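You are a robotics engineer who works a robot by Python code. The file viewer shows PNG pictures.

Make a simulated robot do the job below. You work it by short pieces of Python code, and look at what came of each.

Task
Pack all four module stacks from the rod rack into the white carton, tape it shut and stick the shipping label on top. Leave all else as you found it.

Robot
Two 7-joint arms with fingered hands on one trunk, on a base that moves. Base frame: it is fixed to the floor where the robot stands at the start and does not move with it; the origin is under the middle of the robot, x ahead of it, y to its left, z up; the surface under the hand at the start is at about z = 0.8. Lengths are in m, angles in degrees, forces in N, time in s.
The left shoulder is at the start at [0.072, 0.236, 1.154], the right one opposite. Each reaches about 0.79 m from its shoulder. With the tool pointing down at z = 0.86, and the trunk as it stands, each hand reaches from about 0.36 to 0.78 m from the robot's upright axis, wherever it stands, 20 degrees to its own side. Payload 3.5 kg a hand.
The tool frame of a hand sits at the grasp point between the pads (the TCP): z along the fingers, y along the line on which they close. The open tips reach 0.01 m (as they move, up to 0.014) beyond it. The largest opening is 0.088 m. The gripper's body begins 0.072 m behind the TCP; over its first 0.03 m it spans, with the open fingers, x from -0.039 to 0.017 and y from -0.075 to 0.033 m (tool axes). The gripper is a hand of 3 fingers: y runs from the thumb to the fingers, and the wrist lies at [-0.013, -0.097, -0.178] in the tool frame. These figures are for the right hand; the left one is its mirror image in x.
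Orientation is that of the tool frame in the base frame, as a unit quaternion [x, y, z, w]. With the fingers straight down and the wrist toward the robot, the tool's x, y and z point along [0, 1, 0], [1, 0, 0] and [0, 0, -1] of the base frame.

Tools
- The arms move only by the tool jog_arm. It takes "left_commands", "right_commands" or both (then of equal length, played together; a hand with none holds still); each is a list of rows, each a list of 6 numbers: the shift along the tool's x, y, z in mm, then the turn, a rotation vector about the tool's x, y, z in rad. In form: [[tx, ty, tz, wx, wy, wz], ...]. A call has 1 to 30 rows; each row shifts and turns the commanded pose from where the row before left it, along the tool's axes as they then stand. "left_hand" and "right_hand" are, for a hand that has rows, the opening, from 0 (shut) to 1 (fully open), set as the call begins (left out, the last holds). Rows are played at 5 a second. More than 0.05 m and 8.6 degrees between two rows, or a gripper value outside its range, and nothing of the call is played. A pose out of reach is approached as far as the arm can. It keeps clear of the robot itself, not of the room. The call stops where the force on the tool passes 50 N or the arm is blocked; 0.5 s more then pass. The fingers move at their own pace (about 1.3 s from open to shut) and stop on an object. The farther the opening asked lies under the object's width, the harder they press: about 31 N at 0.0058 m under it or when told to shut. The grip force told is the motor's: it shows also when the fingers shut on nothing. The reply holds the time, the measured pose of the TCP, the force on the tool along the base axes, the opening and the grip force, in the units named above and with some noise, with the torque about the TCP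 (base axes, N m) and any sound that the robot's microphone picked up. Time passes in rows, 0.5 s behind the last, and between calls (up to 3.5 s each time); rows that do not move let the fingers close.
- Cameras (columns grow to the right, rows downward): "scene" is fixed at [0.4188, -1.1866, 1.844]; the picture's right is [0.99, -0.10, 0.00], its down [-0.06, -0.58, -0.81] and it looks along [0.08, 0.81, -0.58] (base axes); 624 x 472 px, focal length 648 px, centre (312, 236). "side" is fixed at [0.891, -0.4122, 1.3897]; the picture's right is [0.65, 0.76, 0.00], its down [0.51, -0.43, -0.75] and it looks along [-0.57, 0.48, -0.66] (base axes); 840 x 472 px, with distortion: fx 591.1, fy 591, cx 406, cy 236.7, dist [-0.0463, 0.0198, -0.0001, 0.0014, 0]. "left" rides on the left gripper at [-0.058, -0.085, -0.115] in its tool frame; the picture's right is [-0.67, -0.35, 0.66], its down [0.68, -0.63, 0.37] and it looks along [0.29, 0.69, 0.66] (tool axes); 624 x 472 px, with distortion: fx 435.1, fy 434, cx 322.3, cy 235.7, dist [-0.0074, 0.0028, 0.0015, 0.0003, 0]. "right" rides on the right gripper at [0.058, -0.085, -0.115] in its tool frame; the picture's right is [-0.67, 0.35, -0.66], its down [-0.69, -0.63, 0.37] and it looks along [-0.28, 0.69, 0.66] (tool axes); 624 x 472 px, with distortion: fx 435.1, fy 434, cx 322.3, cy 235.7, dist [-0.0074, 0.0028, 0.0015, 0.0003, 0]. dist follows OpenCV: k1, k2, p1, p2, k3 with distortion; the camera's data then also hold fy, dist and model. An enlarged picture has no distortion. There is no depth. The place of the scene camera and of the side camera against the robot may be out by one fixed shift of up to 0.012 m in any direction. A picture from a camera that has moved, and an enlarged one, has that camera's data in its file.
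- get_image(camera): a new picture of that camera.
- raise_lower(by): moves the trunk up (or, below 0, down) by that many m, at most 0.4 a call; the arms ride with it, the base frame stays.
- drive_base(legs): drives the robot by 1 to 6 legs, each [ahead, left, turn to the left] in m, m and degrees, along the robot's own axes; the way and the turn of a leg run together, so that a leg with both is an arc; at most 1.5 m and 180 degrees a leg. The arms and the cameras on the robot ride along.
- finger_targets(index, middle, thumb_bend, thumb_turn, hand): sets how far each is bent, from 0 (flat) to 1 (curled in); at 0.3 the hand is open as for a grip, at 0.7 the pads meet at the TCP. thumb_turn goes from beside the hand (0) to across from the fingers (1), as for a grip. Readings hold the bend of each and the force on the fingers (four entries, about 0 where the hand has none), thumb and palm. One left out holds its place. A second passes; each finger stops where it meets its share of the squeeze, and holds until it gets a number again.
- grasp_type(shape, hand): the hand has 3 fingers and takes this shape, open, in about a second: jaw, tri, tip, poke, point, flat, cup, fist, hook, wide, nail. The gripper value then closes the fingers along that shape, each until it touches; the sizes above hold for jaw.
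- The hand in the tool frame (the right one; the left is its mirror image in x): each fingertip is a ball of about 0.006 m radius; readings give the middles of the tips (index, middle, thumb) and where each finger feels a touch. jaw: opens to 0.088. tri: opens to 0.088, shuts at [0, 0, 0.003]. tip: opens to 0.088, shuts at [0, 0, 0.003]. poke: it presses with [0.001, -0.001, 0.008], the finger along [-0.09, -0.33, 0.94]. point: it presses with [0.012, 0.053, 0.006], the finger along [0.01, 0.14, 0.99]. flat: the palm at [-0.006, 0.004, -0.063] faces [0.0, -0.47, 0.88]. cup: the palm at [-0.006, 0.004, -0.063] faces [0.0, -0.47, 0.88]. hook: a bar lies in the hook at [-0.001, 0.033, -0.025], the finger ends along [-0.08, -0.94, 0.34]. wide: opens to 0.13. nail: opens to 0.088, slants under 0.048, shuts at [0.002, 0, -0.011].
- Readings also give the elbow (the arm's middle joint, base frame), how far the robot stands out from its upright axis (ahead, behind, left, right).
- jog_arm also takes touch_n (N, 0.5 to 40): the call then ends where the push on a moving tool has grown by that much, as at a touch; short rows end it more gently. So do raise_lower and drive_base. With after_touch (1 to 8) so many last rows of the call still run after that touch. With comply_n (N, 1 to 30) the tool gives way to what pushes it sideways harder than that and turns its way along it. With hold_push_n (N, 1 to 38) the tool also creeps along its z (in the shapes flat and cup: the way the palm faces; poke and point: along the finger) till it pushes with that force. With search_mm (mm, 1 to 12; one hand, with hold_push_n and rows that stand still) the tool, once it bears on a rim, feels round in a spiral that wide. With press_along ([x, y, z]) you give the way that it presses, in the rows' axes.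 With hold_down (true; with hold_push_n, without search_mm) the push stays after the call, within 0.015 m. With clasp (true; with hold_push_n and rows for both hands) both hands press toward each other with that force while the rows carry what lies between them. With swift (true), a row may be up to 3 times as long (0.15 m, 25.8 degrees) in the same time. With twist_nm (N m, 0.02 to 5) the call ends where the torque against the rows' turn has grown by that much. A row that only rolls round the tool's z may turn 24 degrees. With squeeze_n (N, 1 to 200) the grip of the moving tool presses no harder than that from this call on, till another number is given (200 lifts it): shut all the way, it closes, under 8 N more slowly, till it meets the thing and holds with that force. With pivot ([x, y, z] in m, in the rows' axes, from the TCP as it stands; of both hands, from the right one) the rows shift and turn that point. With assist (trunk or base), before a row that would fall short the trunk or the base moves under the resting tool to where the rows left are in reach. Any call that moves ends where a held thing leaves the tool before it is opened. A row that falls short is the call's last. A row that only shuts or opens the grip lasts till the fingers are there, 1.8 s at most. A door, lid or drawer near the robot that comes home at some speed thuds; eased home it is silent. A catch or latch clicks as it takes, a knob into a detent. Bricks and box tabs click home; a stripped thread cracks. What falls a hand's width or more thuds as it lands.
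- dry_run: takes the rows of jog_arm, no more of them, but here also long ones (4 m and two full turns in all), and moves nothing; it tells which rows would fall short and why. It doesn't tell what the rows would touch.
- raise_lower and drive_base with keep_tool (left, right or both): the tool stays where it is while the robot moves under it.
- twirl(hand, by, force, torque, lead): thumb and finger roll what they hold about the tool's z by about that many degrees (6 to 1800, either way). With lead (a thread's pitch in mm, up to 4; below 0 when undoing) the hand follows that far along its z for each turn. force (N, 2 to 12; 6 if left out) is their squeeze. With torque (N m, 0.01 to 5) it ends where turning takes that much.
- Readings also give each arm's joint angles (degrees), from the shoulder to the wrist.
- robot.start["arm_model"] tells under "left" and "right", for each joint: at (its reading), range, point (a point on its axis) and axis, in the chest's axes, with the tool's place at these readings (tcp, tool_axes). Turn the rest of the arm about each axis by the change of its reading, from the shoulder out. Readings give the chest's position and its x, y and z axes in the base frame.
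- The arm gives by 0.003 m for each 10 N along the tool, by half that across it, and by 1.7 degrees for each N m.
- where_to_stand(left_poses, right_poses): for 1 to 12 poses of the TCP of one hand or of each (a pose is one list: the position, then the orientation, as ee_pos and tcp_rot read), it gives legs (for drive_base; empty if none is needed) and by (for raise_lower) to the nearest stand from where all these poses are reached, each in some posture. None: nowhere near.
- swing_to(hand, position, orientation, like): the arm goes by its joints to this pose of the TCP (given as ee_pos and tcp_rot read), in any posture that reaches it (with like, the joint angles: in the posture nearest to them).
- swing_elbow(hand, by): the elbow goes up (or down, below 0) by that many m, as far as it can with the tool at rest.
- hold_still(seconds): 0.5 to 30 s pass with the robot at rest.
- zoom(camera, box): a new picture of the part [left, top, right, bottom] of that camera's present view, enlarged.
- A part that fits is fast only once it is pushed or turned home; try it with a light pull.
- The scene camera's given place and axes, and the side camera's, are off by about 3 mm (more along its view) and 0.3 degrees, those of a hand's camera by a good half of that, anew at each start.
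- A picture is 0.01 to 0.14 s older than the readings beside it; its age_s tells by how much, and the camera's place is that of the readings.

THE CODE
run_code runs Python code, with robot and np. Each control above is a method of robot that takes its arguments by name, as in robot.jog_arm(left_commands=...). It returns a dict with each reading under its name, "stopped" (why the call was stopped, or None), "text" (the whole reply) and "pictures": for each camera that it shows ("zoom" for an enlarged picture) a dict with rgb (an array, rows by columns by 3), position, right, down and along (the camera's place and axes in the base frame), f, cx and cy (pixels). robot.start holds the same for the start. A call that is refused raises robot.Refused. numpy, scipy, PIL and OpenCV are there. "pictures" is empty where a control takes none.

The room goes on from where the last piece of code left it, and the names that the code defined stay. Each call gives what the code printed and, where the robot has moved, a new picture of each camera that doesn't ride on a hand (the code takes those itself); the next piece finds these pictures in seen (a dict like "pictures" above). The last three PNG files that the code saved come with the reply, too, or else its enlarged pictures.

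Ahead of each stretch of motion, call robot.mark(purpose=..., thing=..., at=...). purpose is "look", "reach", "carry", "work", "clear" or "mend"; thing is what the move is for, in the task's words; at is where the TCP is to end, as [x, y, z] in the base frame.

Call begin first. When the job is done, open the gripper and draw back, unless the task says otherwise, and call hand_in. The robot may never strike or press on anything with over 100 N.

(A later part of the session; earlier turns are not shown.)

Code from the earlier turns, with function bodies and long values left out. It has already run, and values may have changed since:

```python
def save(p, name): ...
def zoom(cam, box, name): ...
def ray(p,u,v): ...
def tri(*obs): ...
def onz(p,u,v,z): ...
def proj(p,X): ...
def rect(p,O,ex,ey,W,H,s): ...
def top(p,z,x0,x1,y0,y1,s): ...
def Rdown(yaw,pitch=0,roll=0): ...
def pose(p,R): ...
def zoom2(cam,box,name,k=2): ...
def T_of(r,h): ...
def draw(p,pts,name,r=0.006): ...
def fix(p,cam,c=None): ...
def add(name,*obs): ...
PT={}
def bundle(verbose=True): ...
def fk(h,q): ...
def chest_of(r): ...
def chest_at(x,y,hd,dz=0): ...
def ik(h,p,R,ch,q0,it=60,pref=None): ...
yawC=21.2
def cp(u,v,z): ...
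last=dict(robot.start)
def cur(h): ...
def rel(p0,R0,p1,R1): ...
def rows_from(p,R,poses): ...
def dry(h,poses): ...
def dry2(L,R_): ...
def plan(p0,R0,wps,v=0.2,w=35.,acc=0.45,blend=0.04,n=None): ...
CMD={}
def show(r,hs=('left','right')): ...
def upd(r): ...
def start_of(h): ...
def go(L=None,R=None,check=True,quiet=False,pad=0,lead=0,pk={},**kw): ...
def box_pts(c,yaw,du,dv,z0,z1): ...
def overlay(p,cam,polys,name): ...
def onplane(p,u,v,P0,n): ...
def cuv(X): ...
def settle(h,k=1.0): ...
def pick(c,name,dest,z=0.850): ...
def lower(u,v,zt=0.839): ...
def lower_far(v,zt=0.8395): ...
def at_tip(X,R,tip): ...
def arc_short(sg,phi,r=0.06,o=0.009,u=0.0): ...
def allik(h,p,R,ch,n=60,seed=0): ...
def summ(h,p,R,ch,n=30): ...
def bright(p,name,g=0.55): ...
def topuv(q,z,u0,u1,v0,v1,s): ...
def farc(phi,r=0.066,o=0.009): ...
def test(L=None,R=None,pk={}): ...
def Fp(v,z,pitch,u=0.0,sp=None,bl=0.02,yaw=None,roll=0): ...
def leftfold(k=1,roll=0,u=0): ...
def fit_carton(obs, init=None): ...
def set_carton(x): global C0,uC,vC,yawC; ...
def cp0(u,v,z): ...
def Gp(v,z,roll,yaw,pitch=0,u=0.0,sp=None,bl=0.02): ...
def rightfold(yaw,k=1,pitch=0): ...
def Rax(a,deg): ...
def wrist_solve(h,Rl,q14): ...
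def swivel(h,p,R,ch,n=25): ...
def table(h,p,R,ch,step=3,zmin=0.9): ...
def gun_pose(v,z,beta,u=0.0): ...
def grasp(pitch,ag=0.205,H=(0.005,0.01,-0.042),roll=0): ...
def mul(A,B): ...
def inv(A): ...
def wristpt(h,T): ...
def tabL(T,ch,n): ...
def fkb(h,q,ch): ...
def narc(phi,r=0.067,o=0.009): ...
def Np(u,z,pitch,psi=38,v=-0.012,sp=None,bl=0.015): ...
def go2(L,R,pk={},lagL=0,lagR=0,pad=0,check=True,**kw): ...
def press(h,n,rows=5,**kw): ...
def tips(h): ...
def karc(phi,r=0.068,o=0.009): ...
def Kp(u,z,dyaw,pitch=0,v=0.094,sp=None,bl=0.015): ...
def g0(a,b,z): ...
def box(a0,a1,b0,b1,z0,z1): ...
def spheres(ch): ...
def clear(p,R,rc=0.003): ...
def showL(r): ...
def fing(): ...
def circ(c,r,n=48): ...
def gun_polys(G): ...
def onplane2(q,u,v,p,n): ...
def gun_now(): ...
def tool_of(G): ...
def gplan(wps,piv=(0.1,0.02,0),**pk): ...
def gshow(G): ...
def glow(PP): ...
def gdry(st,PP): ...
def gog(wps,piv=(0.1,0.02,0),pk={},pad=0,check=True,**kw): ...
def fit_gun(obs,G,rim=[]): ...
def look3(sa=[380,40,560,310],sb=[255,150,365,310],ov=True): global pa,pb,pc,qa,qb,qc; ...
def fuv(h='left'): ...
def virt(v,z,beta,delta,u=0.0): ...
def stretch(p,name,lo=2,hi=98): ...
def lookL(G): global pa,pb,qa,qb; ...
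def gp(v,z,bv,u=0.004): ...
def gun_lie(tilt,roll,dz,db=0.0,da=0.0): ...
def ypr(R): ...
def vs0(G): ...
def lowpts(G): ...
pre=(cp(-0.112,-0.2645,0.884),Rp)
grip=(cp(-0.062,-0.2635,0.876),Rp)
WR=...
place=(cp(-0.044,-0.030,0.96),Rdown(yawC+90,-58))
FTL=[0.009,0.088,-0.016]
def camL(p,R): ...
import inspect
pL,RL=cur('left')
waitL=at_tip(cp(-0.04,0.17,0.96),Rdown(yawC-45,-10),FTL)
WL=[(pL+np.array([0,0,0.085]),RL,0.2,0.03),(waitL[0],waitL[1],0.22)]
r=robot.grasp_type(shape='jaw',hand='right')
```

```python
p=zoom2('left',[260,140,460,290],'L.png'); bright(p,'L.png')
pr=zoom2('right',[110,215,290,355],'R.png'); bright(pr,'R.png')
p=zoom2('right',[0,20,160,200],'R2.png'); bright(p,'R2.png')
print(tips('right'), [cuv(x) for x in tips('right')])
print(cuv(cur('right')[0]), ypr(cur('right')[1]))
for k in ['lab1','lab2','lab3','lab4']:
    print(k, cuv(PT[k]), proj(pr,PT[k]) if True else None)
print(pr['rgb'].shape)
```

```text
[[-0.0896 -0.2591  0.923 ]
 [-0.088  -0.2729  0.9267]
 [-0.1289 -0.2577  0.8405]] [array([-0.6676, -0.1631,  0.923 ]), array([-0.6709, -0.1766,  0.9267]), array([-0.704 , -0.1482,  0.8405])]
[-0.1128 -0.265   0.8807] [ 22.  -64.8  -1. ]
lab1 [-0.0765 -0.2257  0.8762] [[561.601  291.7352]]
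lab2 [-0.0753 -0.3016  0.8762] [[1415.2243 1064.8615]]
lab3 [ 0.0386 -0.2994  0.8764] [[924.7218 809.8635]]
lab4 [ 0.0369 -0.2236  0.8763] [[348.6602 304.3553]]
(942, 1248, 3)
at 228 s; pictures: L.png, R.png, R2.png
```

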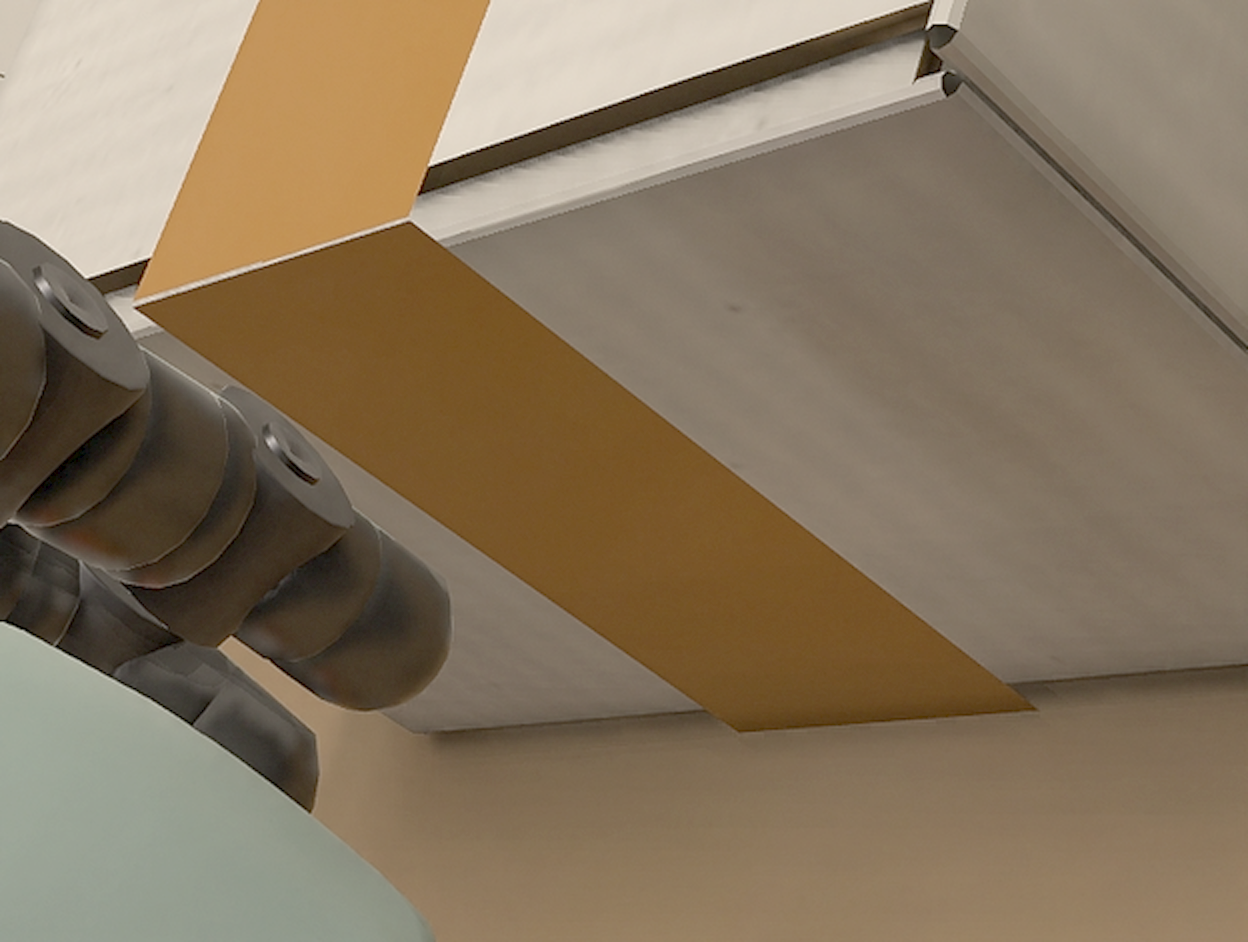

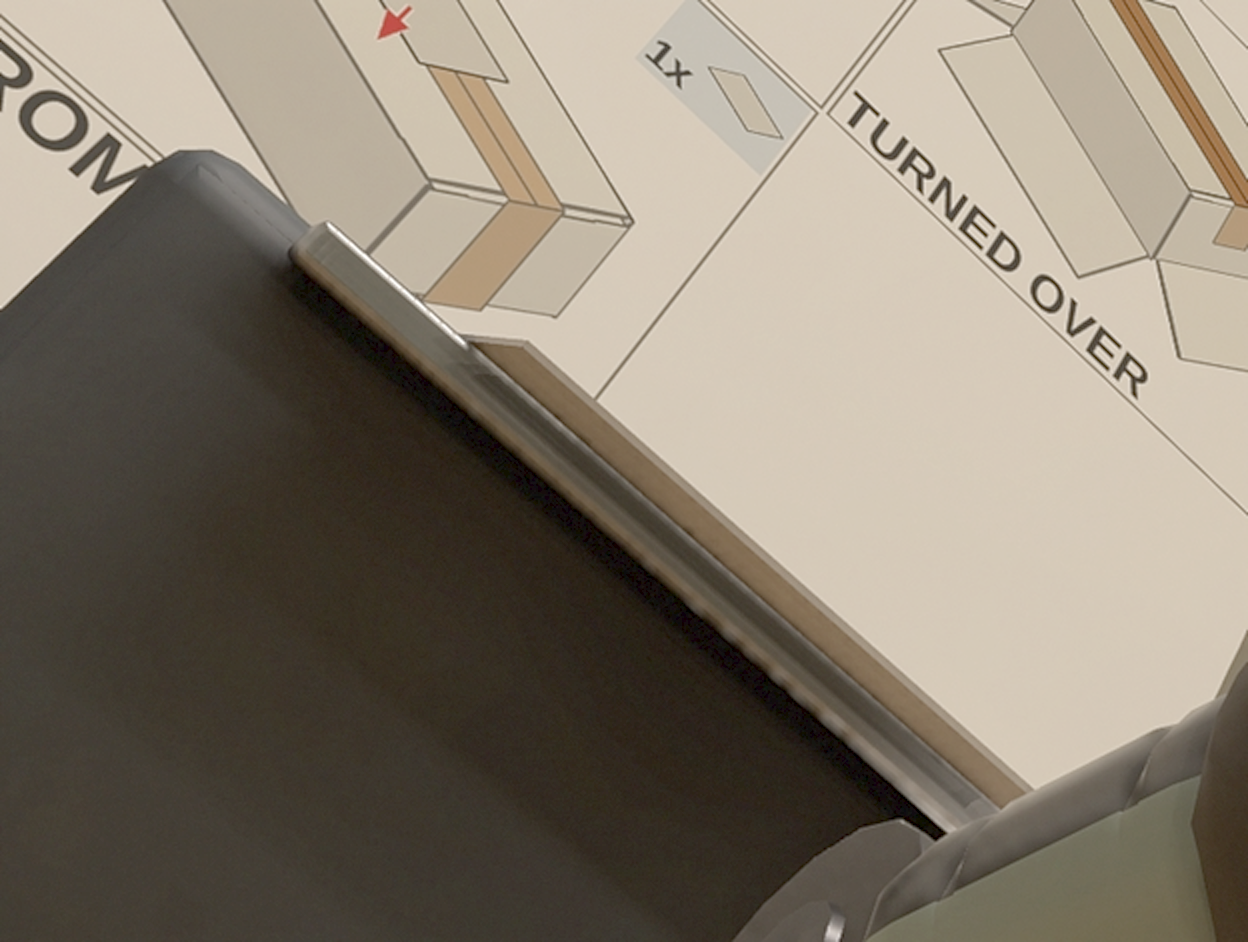

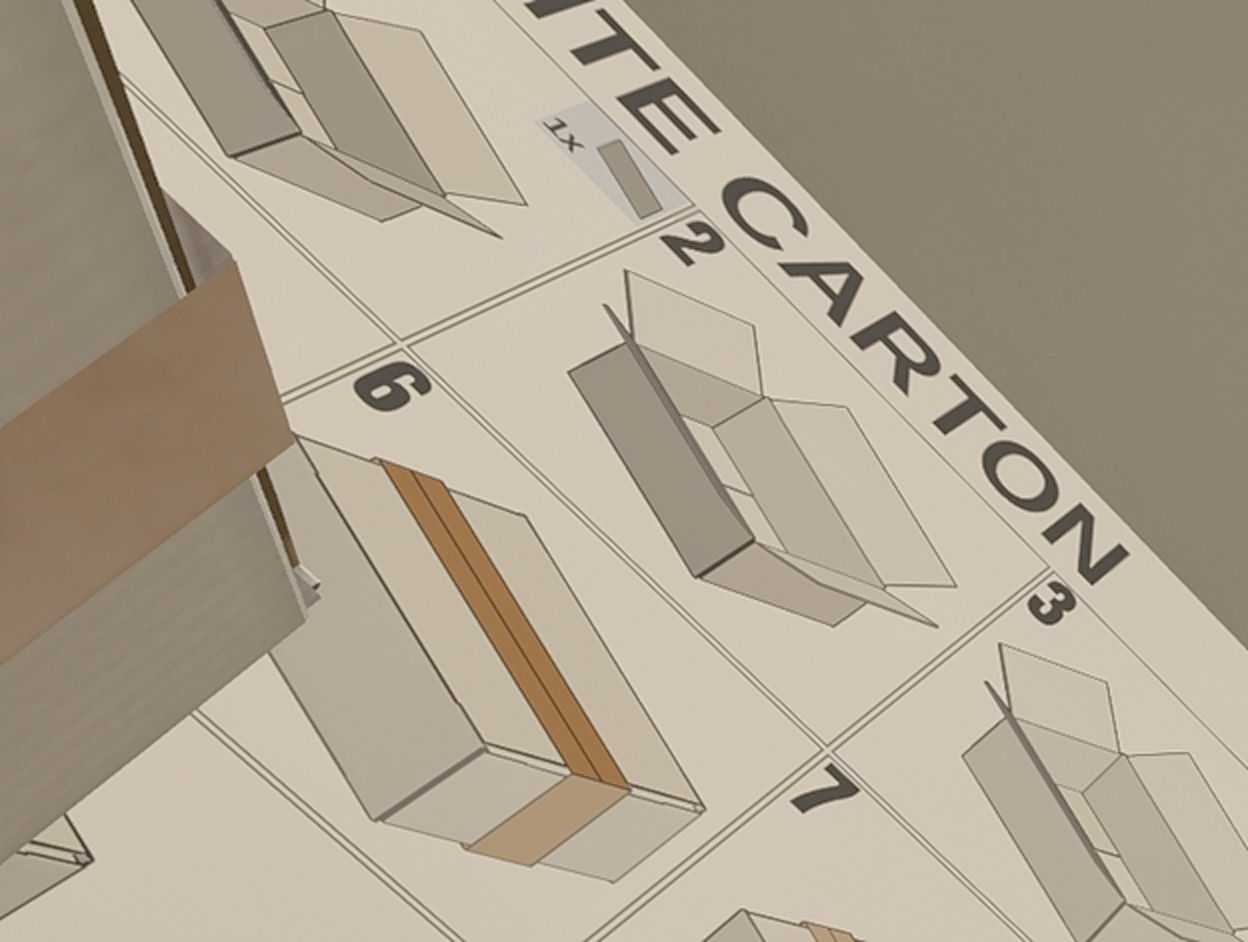

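```python
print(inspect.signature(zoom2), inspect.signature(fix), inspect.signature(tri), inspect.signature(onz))
ps=zoom2('side',[330,265,500,420],'lab.png')
pc=zoom2('scene',[280,280,375,355],'sc.png')
for k in ['lab1','lab2','lab3','lab4']:
    print(k, proj(ps,PT[k]), proj(pc,PT[k]))
print(pr['position'], cuv(pr['position']))
```

```text
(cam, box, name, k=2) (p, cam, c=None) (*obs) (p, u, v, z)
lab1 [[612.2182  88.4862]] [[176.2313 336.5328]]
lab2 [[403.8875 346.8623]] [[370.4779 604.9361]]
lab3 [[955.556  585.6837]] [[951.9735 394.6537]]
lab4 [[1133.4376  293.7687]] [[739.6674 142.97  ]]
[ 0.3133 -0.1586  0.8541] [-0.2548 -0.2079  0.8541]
at 228 s; pictures: lab.png, sc.png
```

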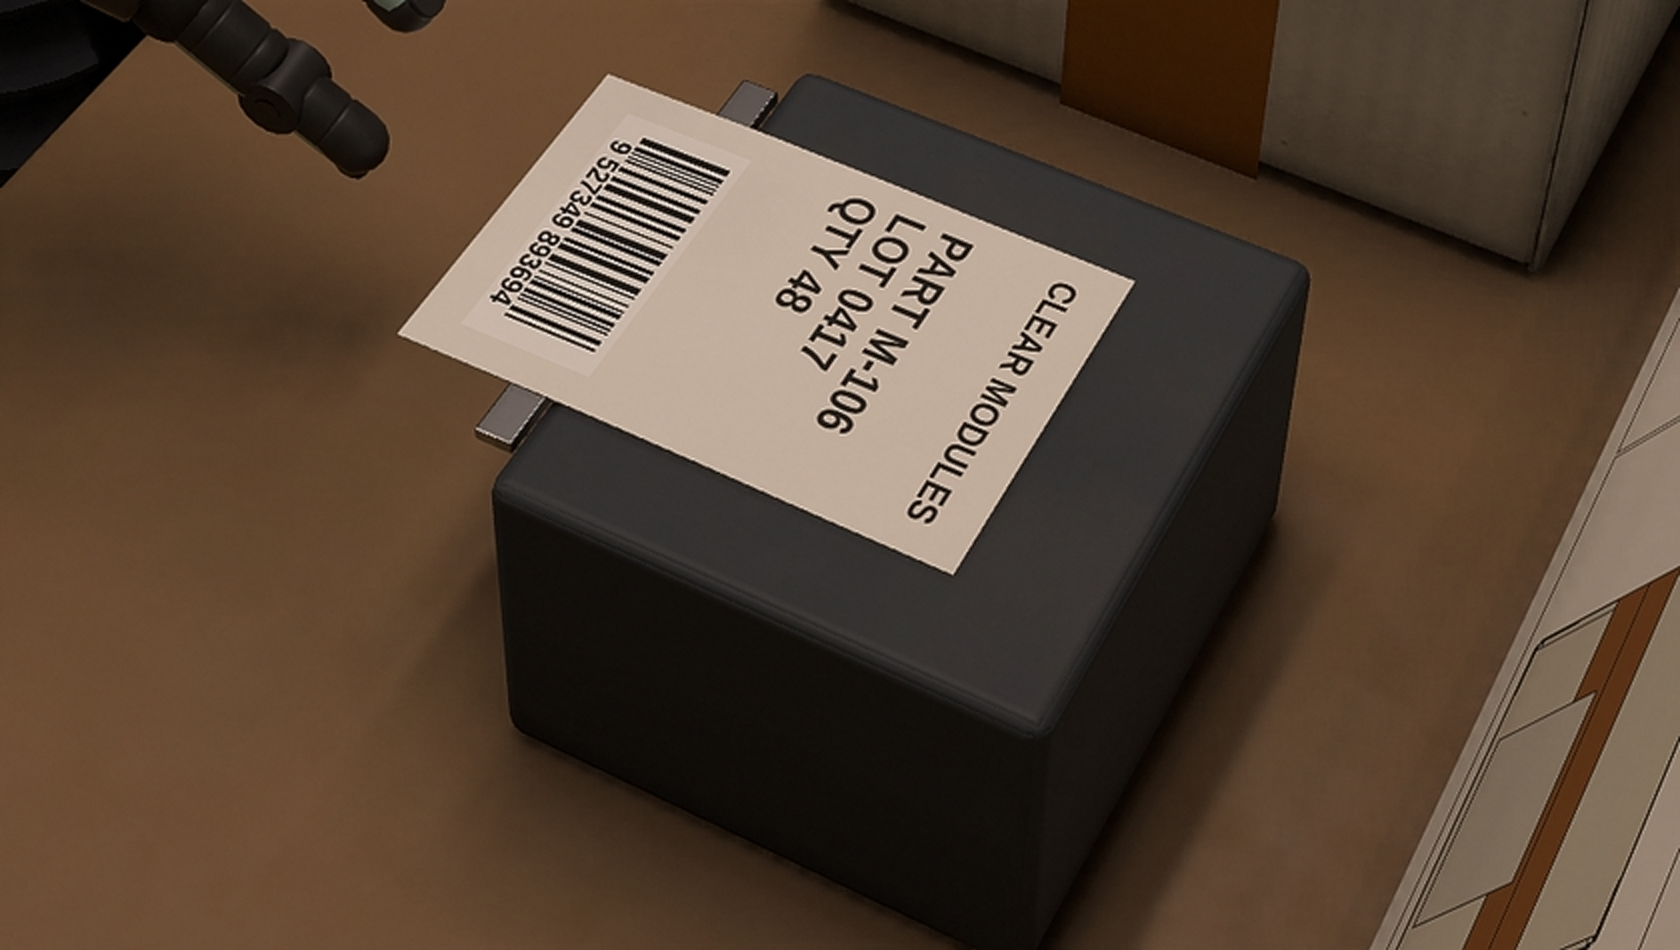

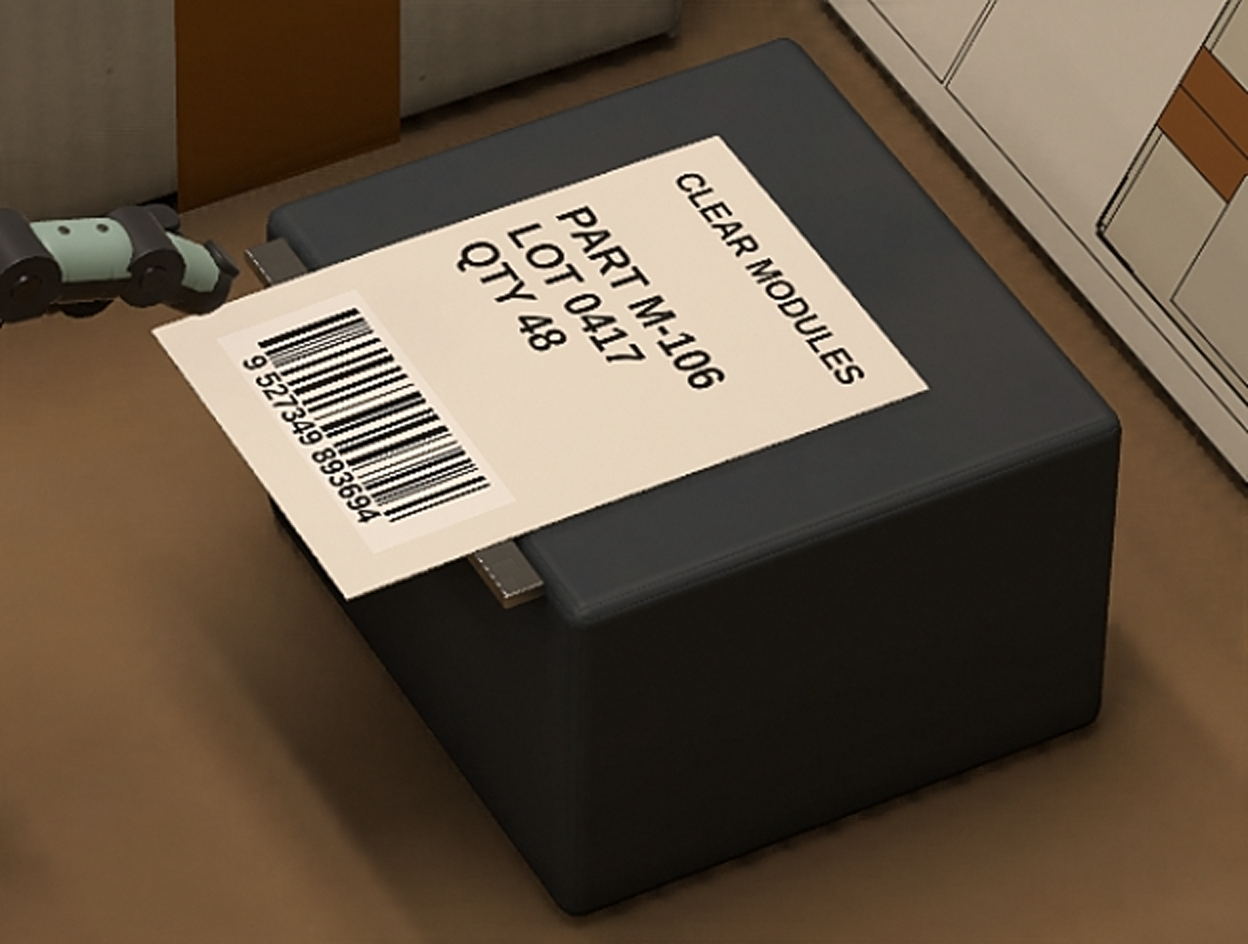

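```python
qs=fix(ps,'side'); qc=fix(pc,'scene')
try:
    qr=fix(pr,'right')
except Exception as e:
    print('fix right',e); qr=pr
print(np.array(qr['position'])-np.array(pr['position']))
for nm,obs in [('s+c',((qs,609,74),(qc,152,331))),('s+r',((qs,609,74),(qr,527,342))),('c+r',((qc,152,331),(qr,527,342))),('s+r raw',((qs,609,74),(pr,527,342)))]:
    X=tri(*obs); 
    print(nm, X, cuv(X[0] if isinstance(X,tuple) else X))
# thumb tip check
th=cp(*tips('right')[2]); print('thumb',proj(qs,th))
for nm,(u,v) in dict(pl1=(746,82),pl2=(476,431),pl3=(512,447)).items():
    print(nm,cuv(onz(qs,u,v,0.8735)))
print(last['chest'] if 'chest' in last else [k for k in last.keys()])
```

```text
[0.0004 0.0009 0.002 ]
s+c (array([ 0.4868, -0.1136,  0.8757]), array([0.0002, 0.0002])) [-0.0765 -0.2256  0.8757]
s+r (array([ 0.4864, -0.1135,  0.875 ]), array([0.0004, 0.0004])) [-0.0768 -0.2254  0.875 ]
c+r (array([ 0.487 , -0.1135,  0.875 ]), array([0.0002, 0.0002])) [-0.0763 -0.2256  0.875 ]
s+r raw (array([ 0.4858, -0.1135,  0.8735]), array([0.0013, 0.0013])) [-0.0773 -0.2252  0.8735]
thumb [[310.7323 204.2227]]
pl1 [-0.0531 -0.2121  0.8735]
pl2 [-0.0516 -0.3117  0.8735]
pl3 [-0.0441 -0.3116  0.8735]
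['stopped', 'text', 'time', 'left_ee_pos', 'left_tcp_rot', 'left_force', 'left_moment', 'left_gripper_width', 'left_grasp_force', 'left_shape', 'left_bend', 'left_finger forces', 'left_fingertips', 'left_joint angles', 'left_elbow', 'right_ee_pos', 'right_tcp_rot', 'right_force', 'right_moment', 'right_gripper_width', 'right_grasp_force', 'right_shape', 'right_bend', 'right_finger forces', 'right_fingertips', 'right_joint angles', 'right_elbow', 'trunk travel left (down, up)', 'robot x, y, heading', 'stands out', 'chest position', 'chest axes', 'pictures', 'arm_model', "left joints allow a turn about the tool's z of", "right joints allow a turn about the tool's z of", 'left_mean force', 'left_touch', 'right_mean force', 'stopped in row 7 (left hand)', 'stopped in row 6 (left hand)', 'stopped in row 12 (left hand)', 'stopped in row 13 (left hand)', 'right_touch', 'right_still pressing with', 'left_still pressing with', 'stopped in row 5 (left hand)', 'heard']
at 228 s; pictures: none, as the robot has not moved
```

```python
settle('right'); settle('left')
for dr in [np.array([0,0,0.]),np.array([0.042,0.016,0])]:
    print('drive',dr)
    for pit,z in [(-66,0.95),(-58,0.96),(-50,0.97)]:
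        W=[(cp(-0.10,-0.2635,0.93)-dr,Rdown(yawC+5,-66),0.2,0.03),(cp(-0.06,-0.12,0.985)-dr,Rdown(yawC+65,pit),0.2,0.03),(cp(-0.044,-0.035,z)-dr,Rdown(yawC+90,pit),0.15)]
        print(pit,test(R=W,pk=dict(v=0.25,w=36)))
    for hd,pit in [(-20,-26),(-45,-26),(-60,-26),(-90,-26)]:
        a=at_tip(cp(-0.044,0.045,0.911)-dr,Rdown(yawC+hd,pit),FTL)
        b=at_tip(cp(-0.044,-0.05,0.911)-dr,Rdown(yawC+hd,pit),FTL)
        print('L',hd,test(L=[(a[0],a[1],0.2,0.0),(b[0],b[1],0.2)],pk=dict(v=0.25,w=36)))
print(last['stands out'], last['robot x, y, heading'])
```

```text
drive [0. 0. 0.]
-66 (20, ['right hand would fall short: row 18, 19, 20 (row 18: the arm is stretched; short by 0.01 m and 3.0 degrees; the last pose is in reach with the trunk moved by -0.1 m; with assist the robot looks for a place from which the rows are in reach)'])
-58 (20, ['right hand would fall short: row 19, 20 (row 19: the arm is stretched; short by 0.011 m and 3.0 degrees; the last pose is in reach with the trunk moved by -0.1 m; with assist the robot looks for a place from which the rows are in reach)'])
-50 (20, ['right hand would fall short: row 20 (row 20: the arm is stretched; short by 0.006 m and 2.0 degrees; the last pose is in reach with the trunk moved by -0.1 m; with assist the robot looks for a place from which the rows are in reach)'])
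L -20 (11, ['every row is in reach'])
L -45 (10, ['every row is in reach'])
L -60 (10, ['every row is in reach'])
L -90 (15, ['every row is in reach'])
drive [0.042 0.016 0.   ]
-66 (20, ['every row is in reach'])
-58 (20, ['every row is in reach'])
-50 (20, ['every row is in reach'])
L -20 (11, ['every row is in reach'])
L -45 (10, ['every row is in reach'])
L -60 (10, ['every row is in reach'])
L -90 (15, ['every row is in reach'])
[0.613, 0.25, 0.599, 0.425] [-0.1055, 0.0554, 0.2]
at 228 s; pictures: scene, side
```

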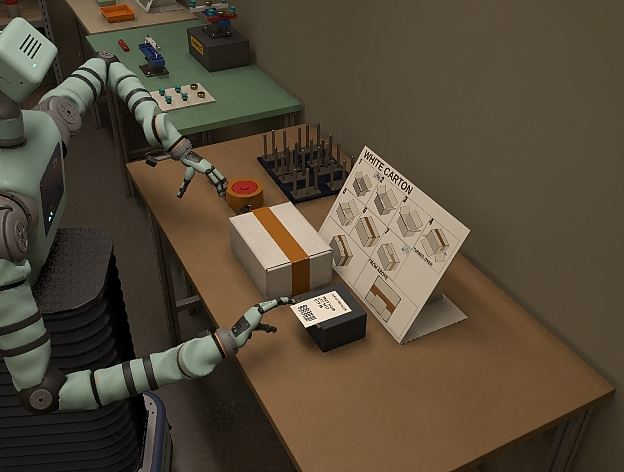

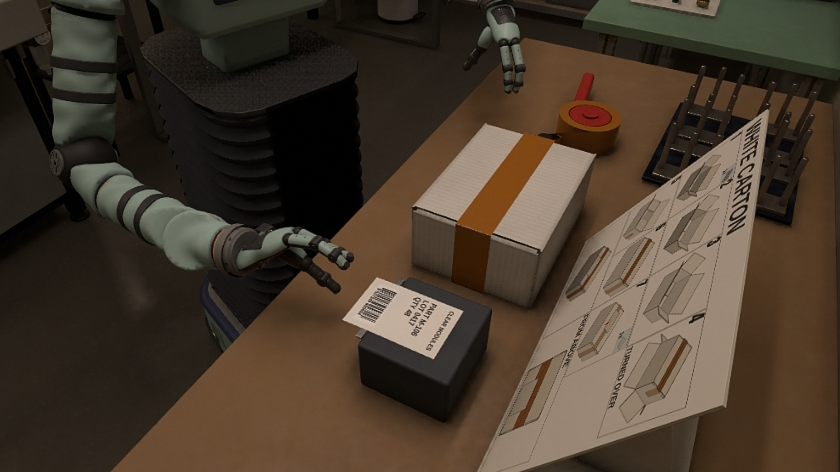

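```python
Rg=Rdown(yawC+0.8,-66)
grip=(cp(-0.0635,-0.2637,0.8765),Rg)
robot.mark(purpose='reach',thing='shipping label',at=[float(x) for x in grip[0]])
r=robot.drive_base(legs=[[0.041,0.016,0]]); upd(r); show(r)
print(cuv(cur('right')[0]), ypr(cur('right')[1]), tips('right'), last['robot x, y, heading'])
pr=zoom2('right',[0,0,624,472],'R.png'); bright(pr,'R.png')
ps=zoom2('side',[280,220,500,420],'lab.png')
print(proj(fix(pr,'right'),PT['lab1']-np.array([0,0,0.001])))
```

```text
t 229.0 stopped: None
left [0.3468, 0.3113, 0.9292] [0.838, 0.539, 0.047, 0.075] F [-0.4, 0.2, -0.3] M [0.02, 0.0, 0.0] w 0.0929 g 0.0 q [42.5, 93.3, -51.1, 140.3, 49.8, -47.9, 73.3] el [0.0746, 0.6017, 1.1705]
right [0.5066, -0.148, 0.8816] [0.476, 0.698, 0.439, 0.306] F [0.2, -0.4, -0.3] M [0.0, 0.04, 0.01] w 0.0867 g 0.1 q [11.9, 24.6, -8.7, 95.0, -23.6, 12.2, 42.8] el [0.037, -0.2886, 0.8766]
[-0.0698 -0.2647  0.8816] [ 22.2 -64.7  -1.2] [[-0.047  -0.2594  0.9226]
 [-0.0448 -0.2728  0.9257]
 [-0.0901 -0.2644  0.8363]] [-0.0692, 0.0664, -0.1]
[[426.1726 525.0946]]
at 229 s; pictures: scene, side, R.png, lab.png
```

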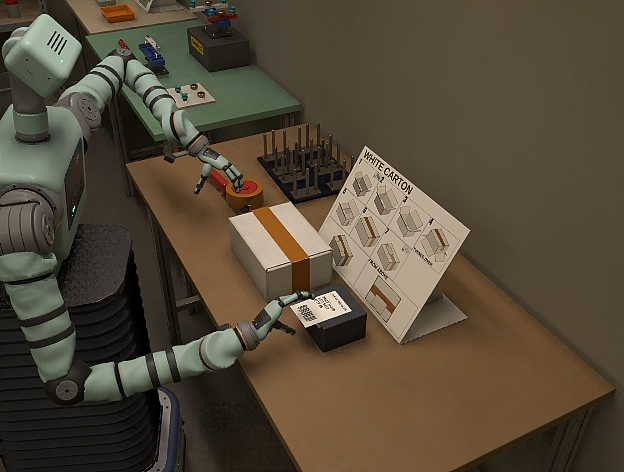

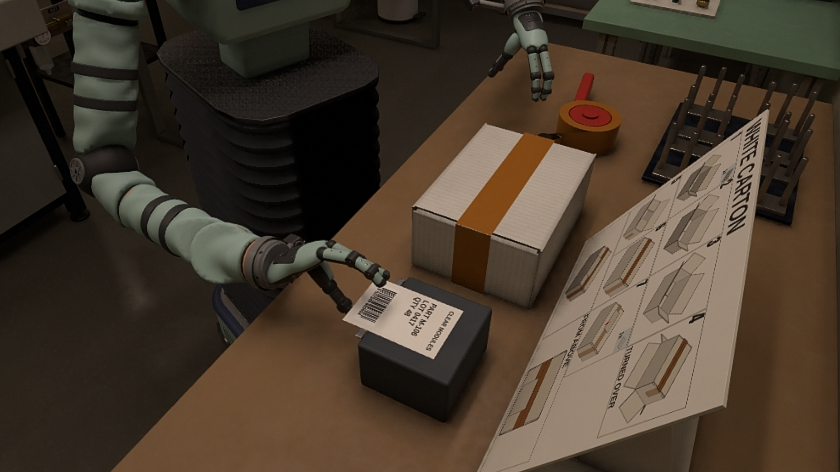

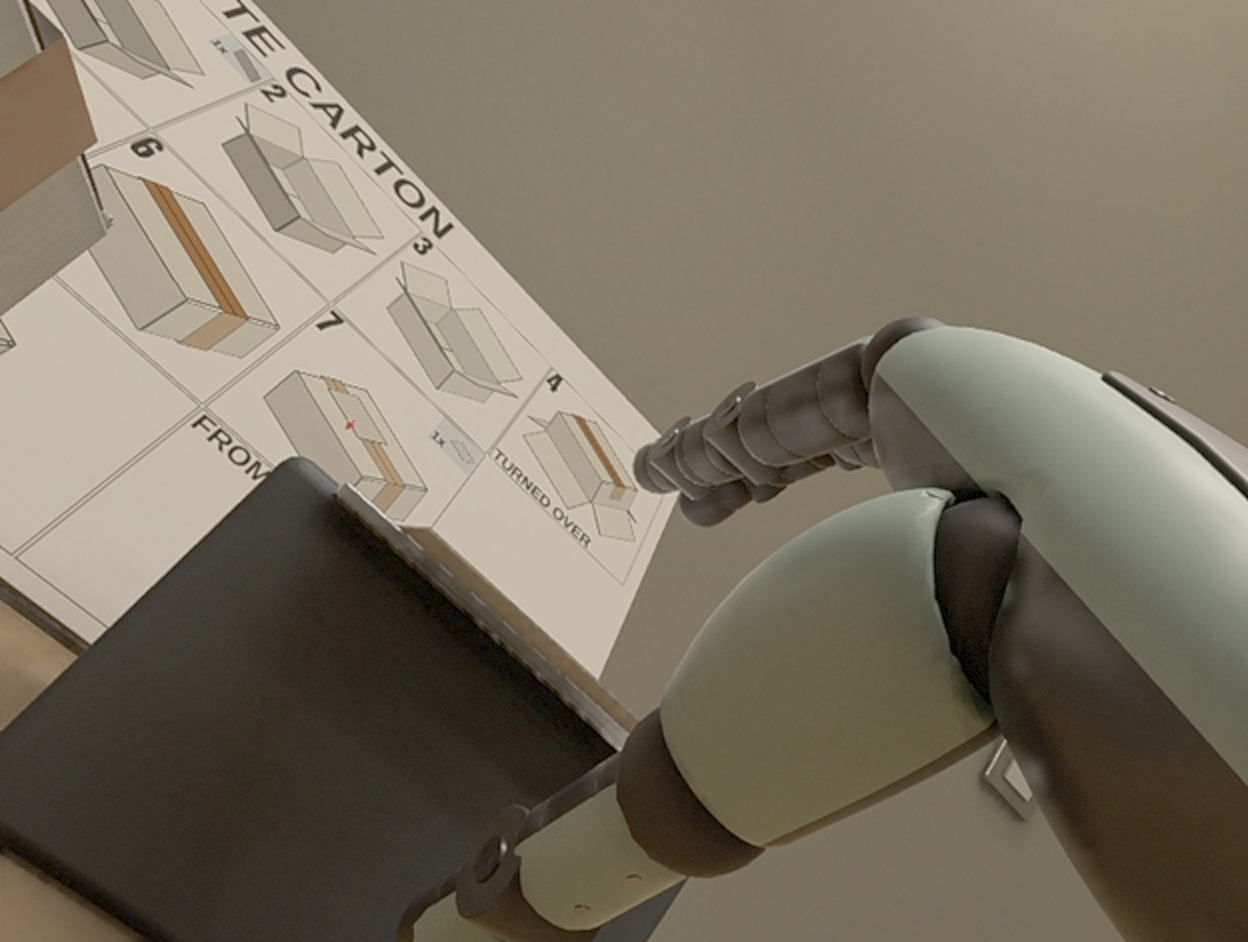

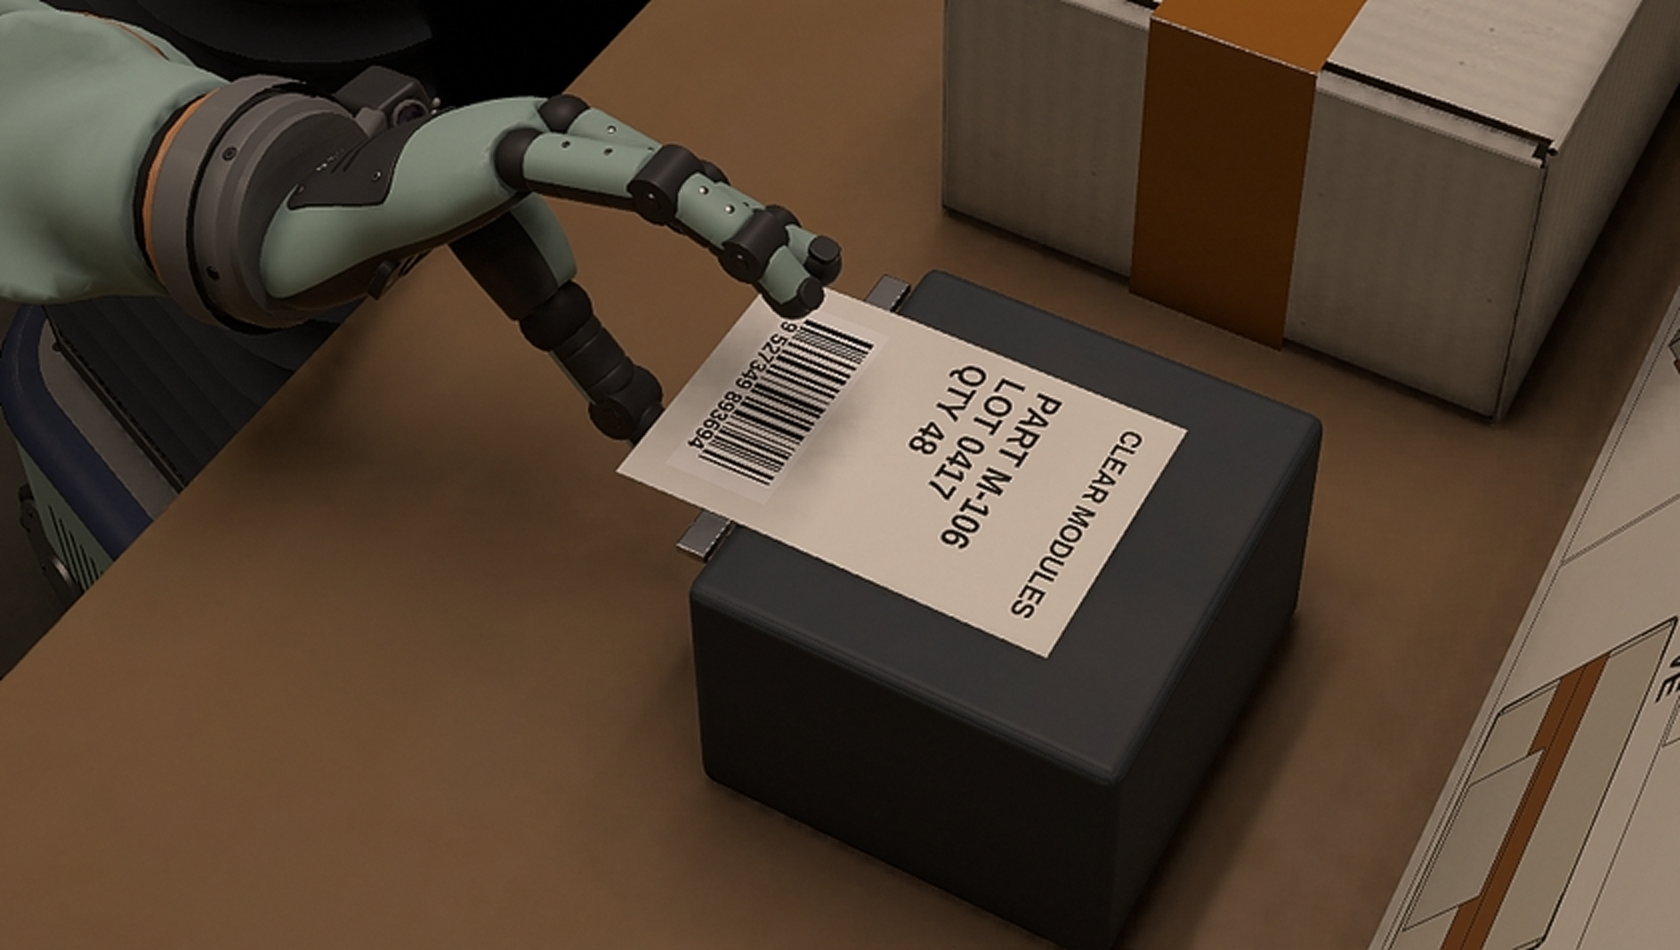

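```python
settle('right'); settle('left')
r=go(R=[(grip[0],grip[1],0.03)],pk=dict(v=0.05,w=15),right_hand=0.0,squeeze_n=15,pad=7)
print(cuv(cur('right')[0]), ypr(cur('right')[1]), tips('right'), last['right_finger forces'], last.get('right_touch'))
print(r['text'] if isinstance(r,dict) else '')
pr=zoom2('right',[0,0,624,472],'R.png'); bright(pr,'R.png')
ps=zoom2('side',[280,220,500,420],'lab.png')
pc=zoom2('scene',[240,270,375,370],'sc.png')
```

```text
t 232.1 stopped: None
right [0.5119, -0.1449, 0.8764] [0.479, 0.696, 0.438, 0.307] F [0.8, 0.8, 1.0] M [0.01, 0.03, 0.01] w 0.0316 g 0.0 q [12.9, 23.4, -8.6, 93.2, -23.9, 12.5, 41.9] el [0.0435, -0.2796, 0.8746]
  | ["right joints allow a turn about the tool's z of: [50.0, -220.0]"]
[-0.0637 -0.2637  0.8764] [ 21.6 -64.7  -1. ] [[-0.0409 -0.2586  0.9174]
 [-0.0566 -0.2724  0.8802]
 [-0.0677 -0.2636  0.8597]] [0.0, 0.5, 0.0, 0.1, 0.0, 0.0] [None, [-0.0091, 0.0016, 0.0055], None]
time: 232.1
left_ee_pos: [0.3463, 0.3107, 0.9285]
left_tcp_rot: [0.838, 0.539, 0.047, 0.075]
left_force: [0.0, -1.1, -0.6]
left_mean force: [-0.08, -0.13, -0.02]
left_moment: [-0.01, 0.02, -0.04]
left_gripper_width: 0.0934
left_grasp_force: 0.0
left_shape: fingers
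left_bend: [0.4, 0.4, 0.11, 0.69]
left_finger forces: [0.0, 0.1, 0.0, 0.0, 0.0, 0.1]
left_fingertips: [[-0.005, 0.039, 0.0022], [0.0088, 0.0392, 0.004], [-0.0364, -0.0624, -0.0105]]
left_joint angles: [42.5, 93.2, -51.1, 140.2, 49.9, -47.9, 73.2]
left_elbow: [0.0746, 0.6017, 1.1705]
right_ee_pos: [0.5119, -0.1449, 0.8764]
right_tcp_rot: [0.479, 0.696, 0.438, 0.307]
right_force: [0.8, 0.8, 1.0]
right_mean force: [-0.1, -0.02, -0.01]
right_moment: [0.01, 0.03, 0.01]
right_gripper_width: 0.0316
right_grasp_force: 0.0
right_shape: jaw
right_bend: [0.33, 0.69, 0.61, 1.0]
right_finger forces: [0.0, 0.5, 0.0, 0.1, 0.0, 0.0]
right_fingertips: [[0.0046, 0.0469, 0.0031], [-0.0088, 0.0064, 0.0048], [0.0002, -0.0168, 0.0035]]
right_touch: [-, [-0.0091, 0.0016, 0.0055], -]
right_joint angles: [12.9, 23.4, -8.6, 93.2, -23.9, 12.5, 41.9]
right_elbow: [0.0435, -0.2796, 0.8746]
right joints allow a turn about the tool's z of: [50.0, -220.0]
trunk travel left (down, up): [-0.229, 0.225]
robot x, y, heading: [-0.0694, 0.0663, -0.1]
stands out: [0.61, 0.255, 0.6, 0.418]
chest position: [-0.0553, 0.0724, 1.1521]
chest axes: [[0.9906, -0.0001, -0.1367], [0.0, 1.0, -0.0005], [0.1367, 0.0005, 0.9906]]
at 233 s; pictures: scene, side, R.png, lab.png, sc.png
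```

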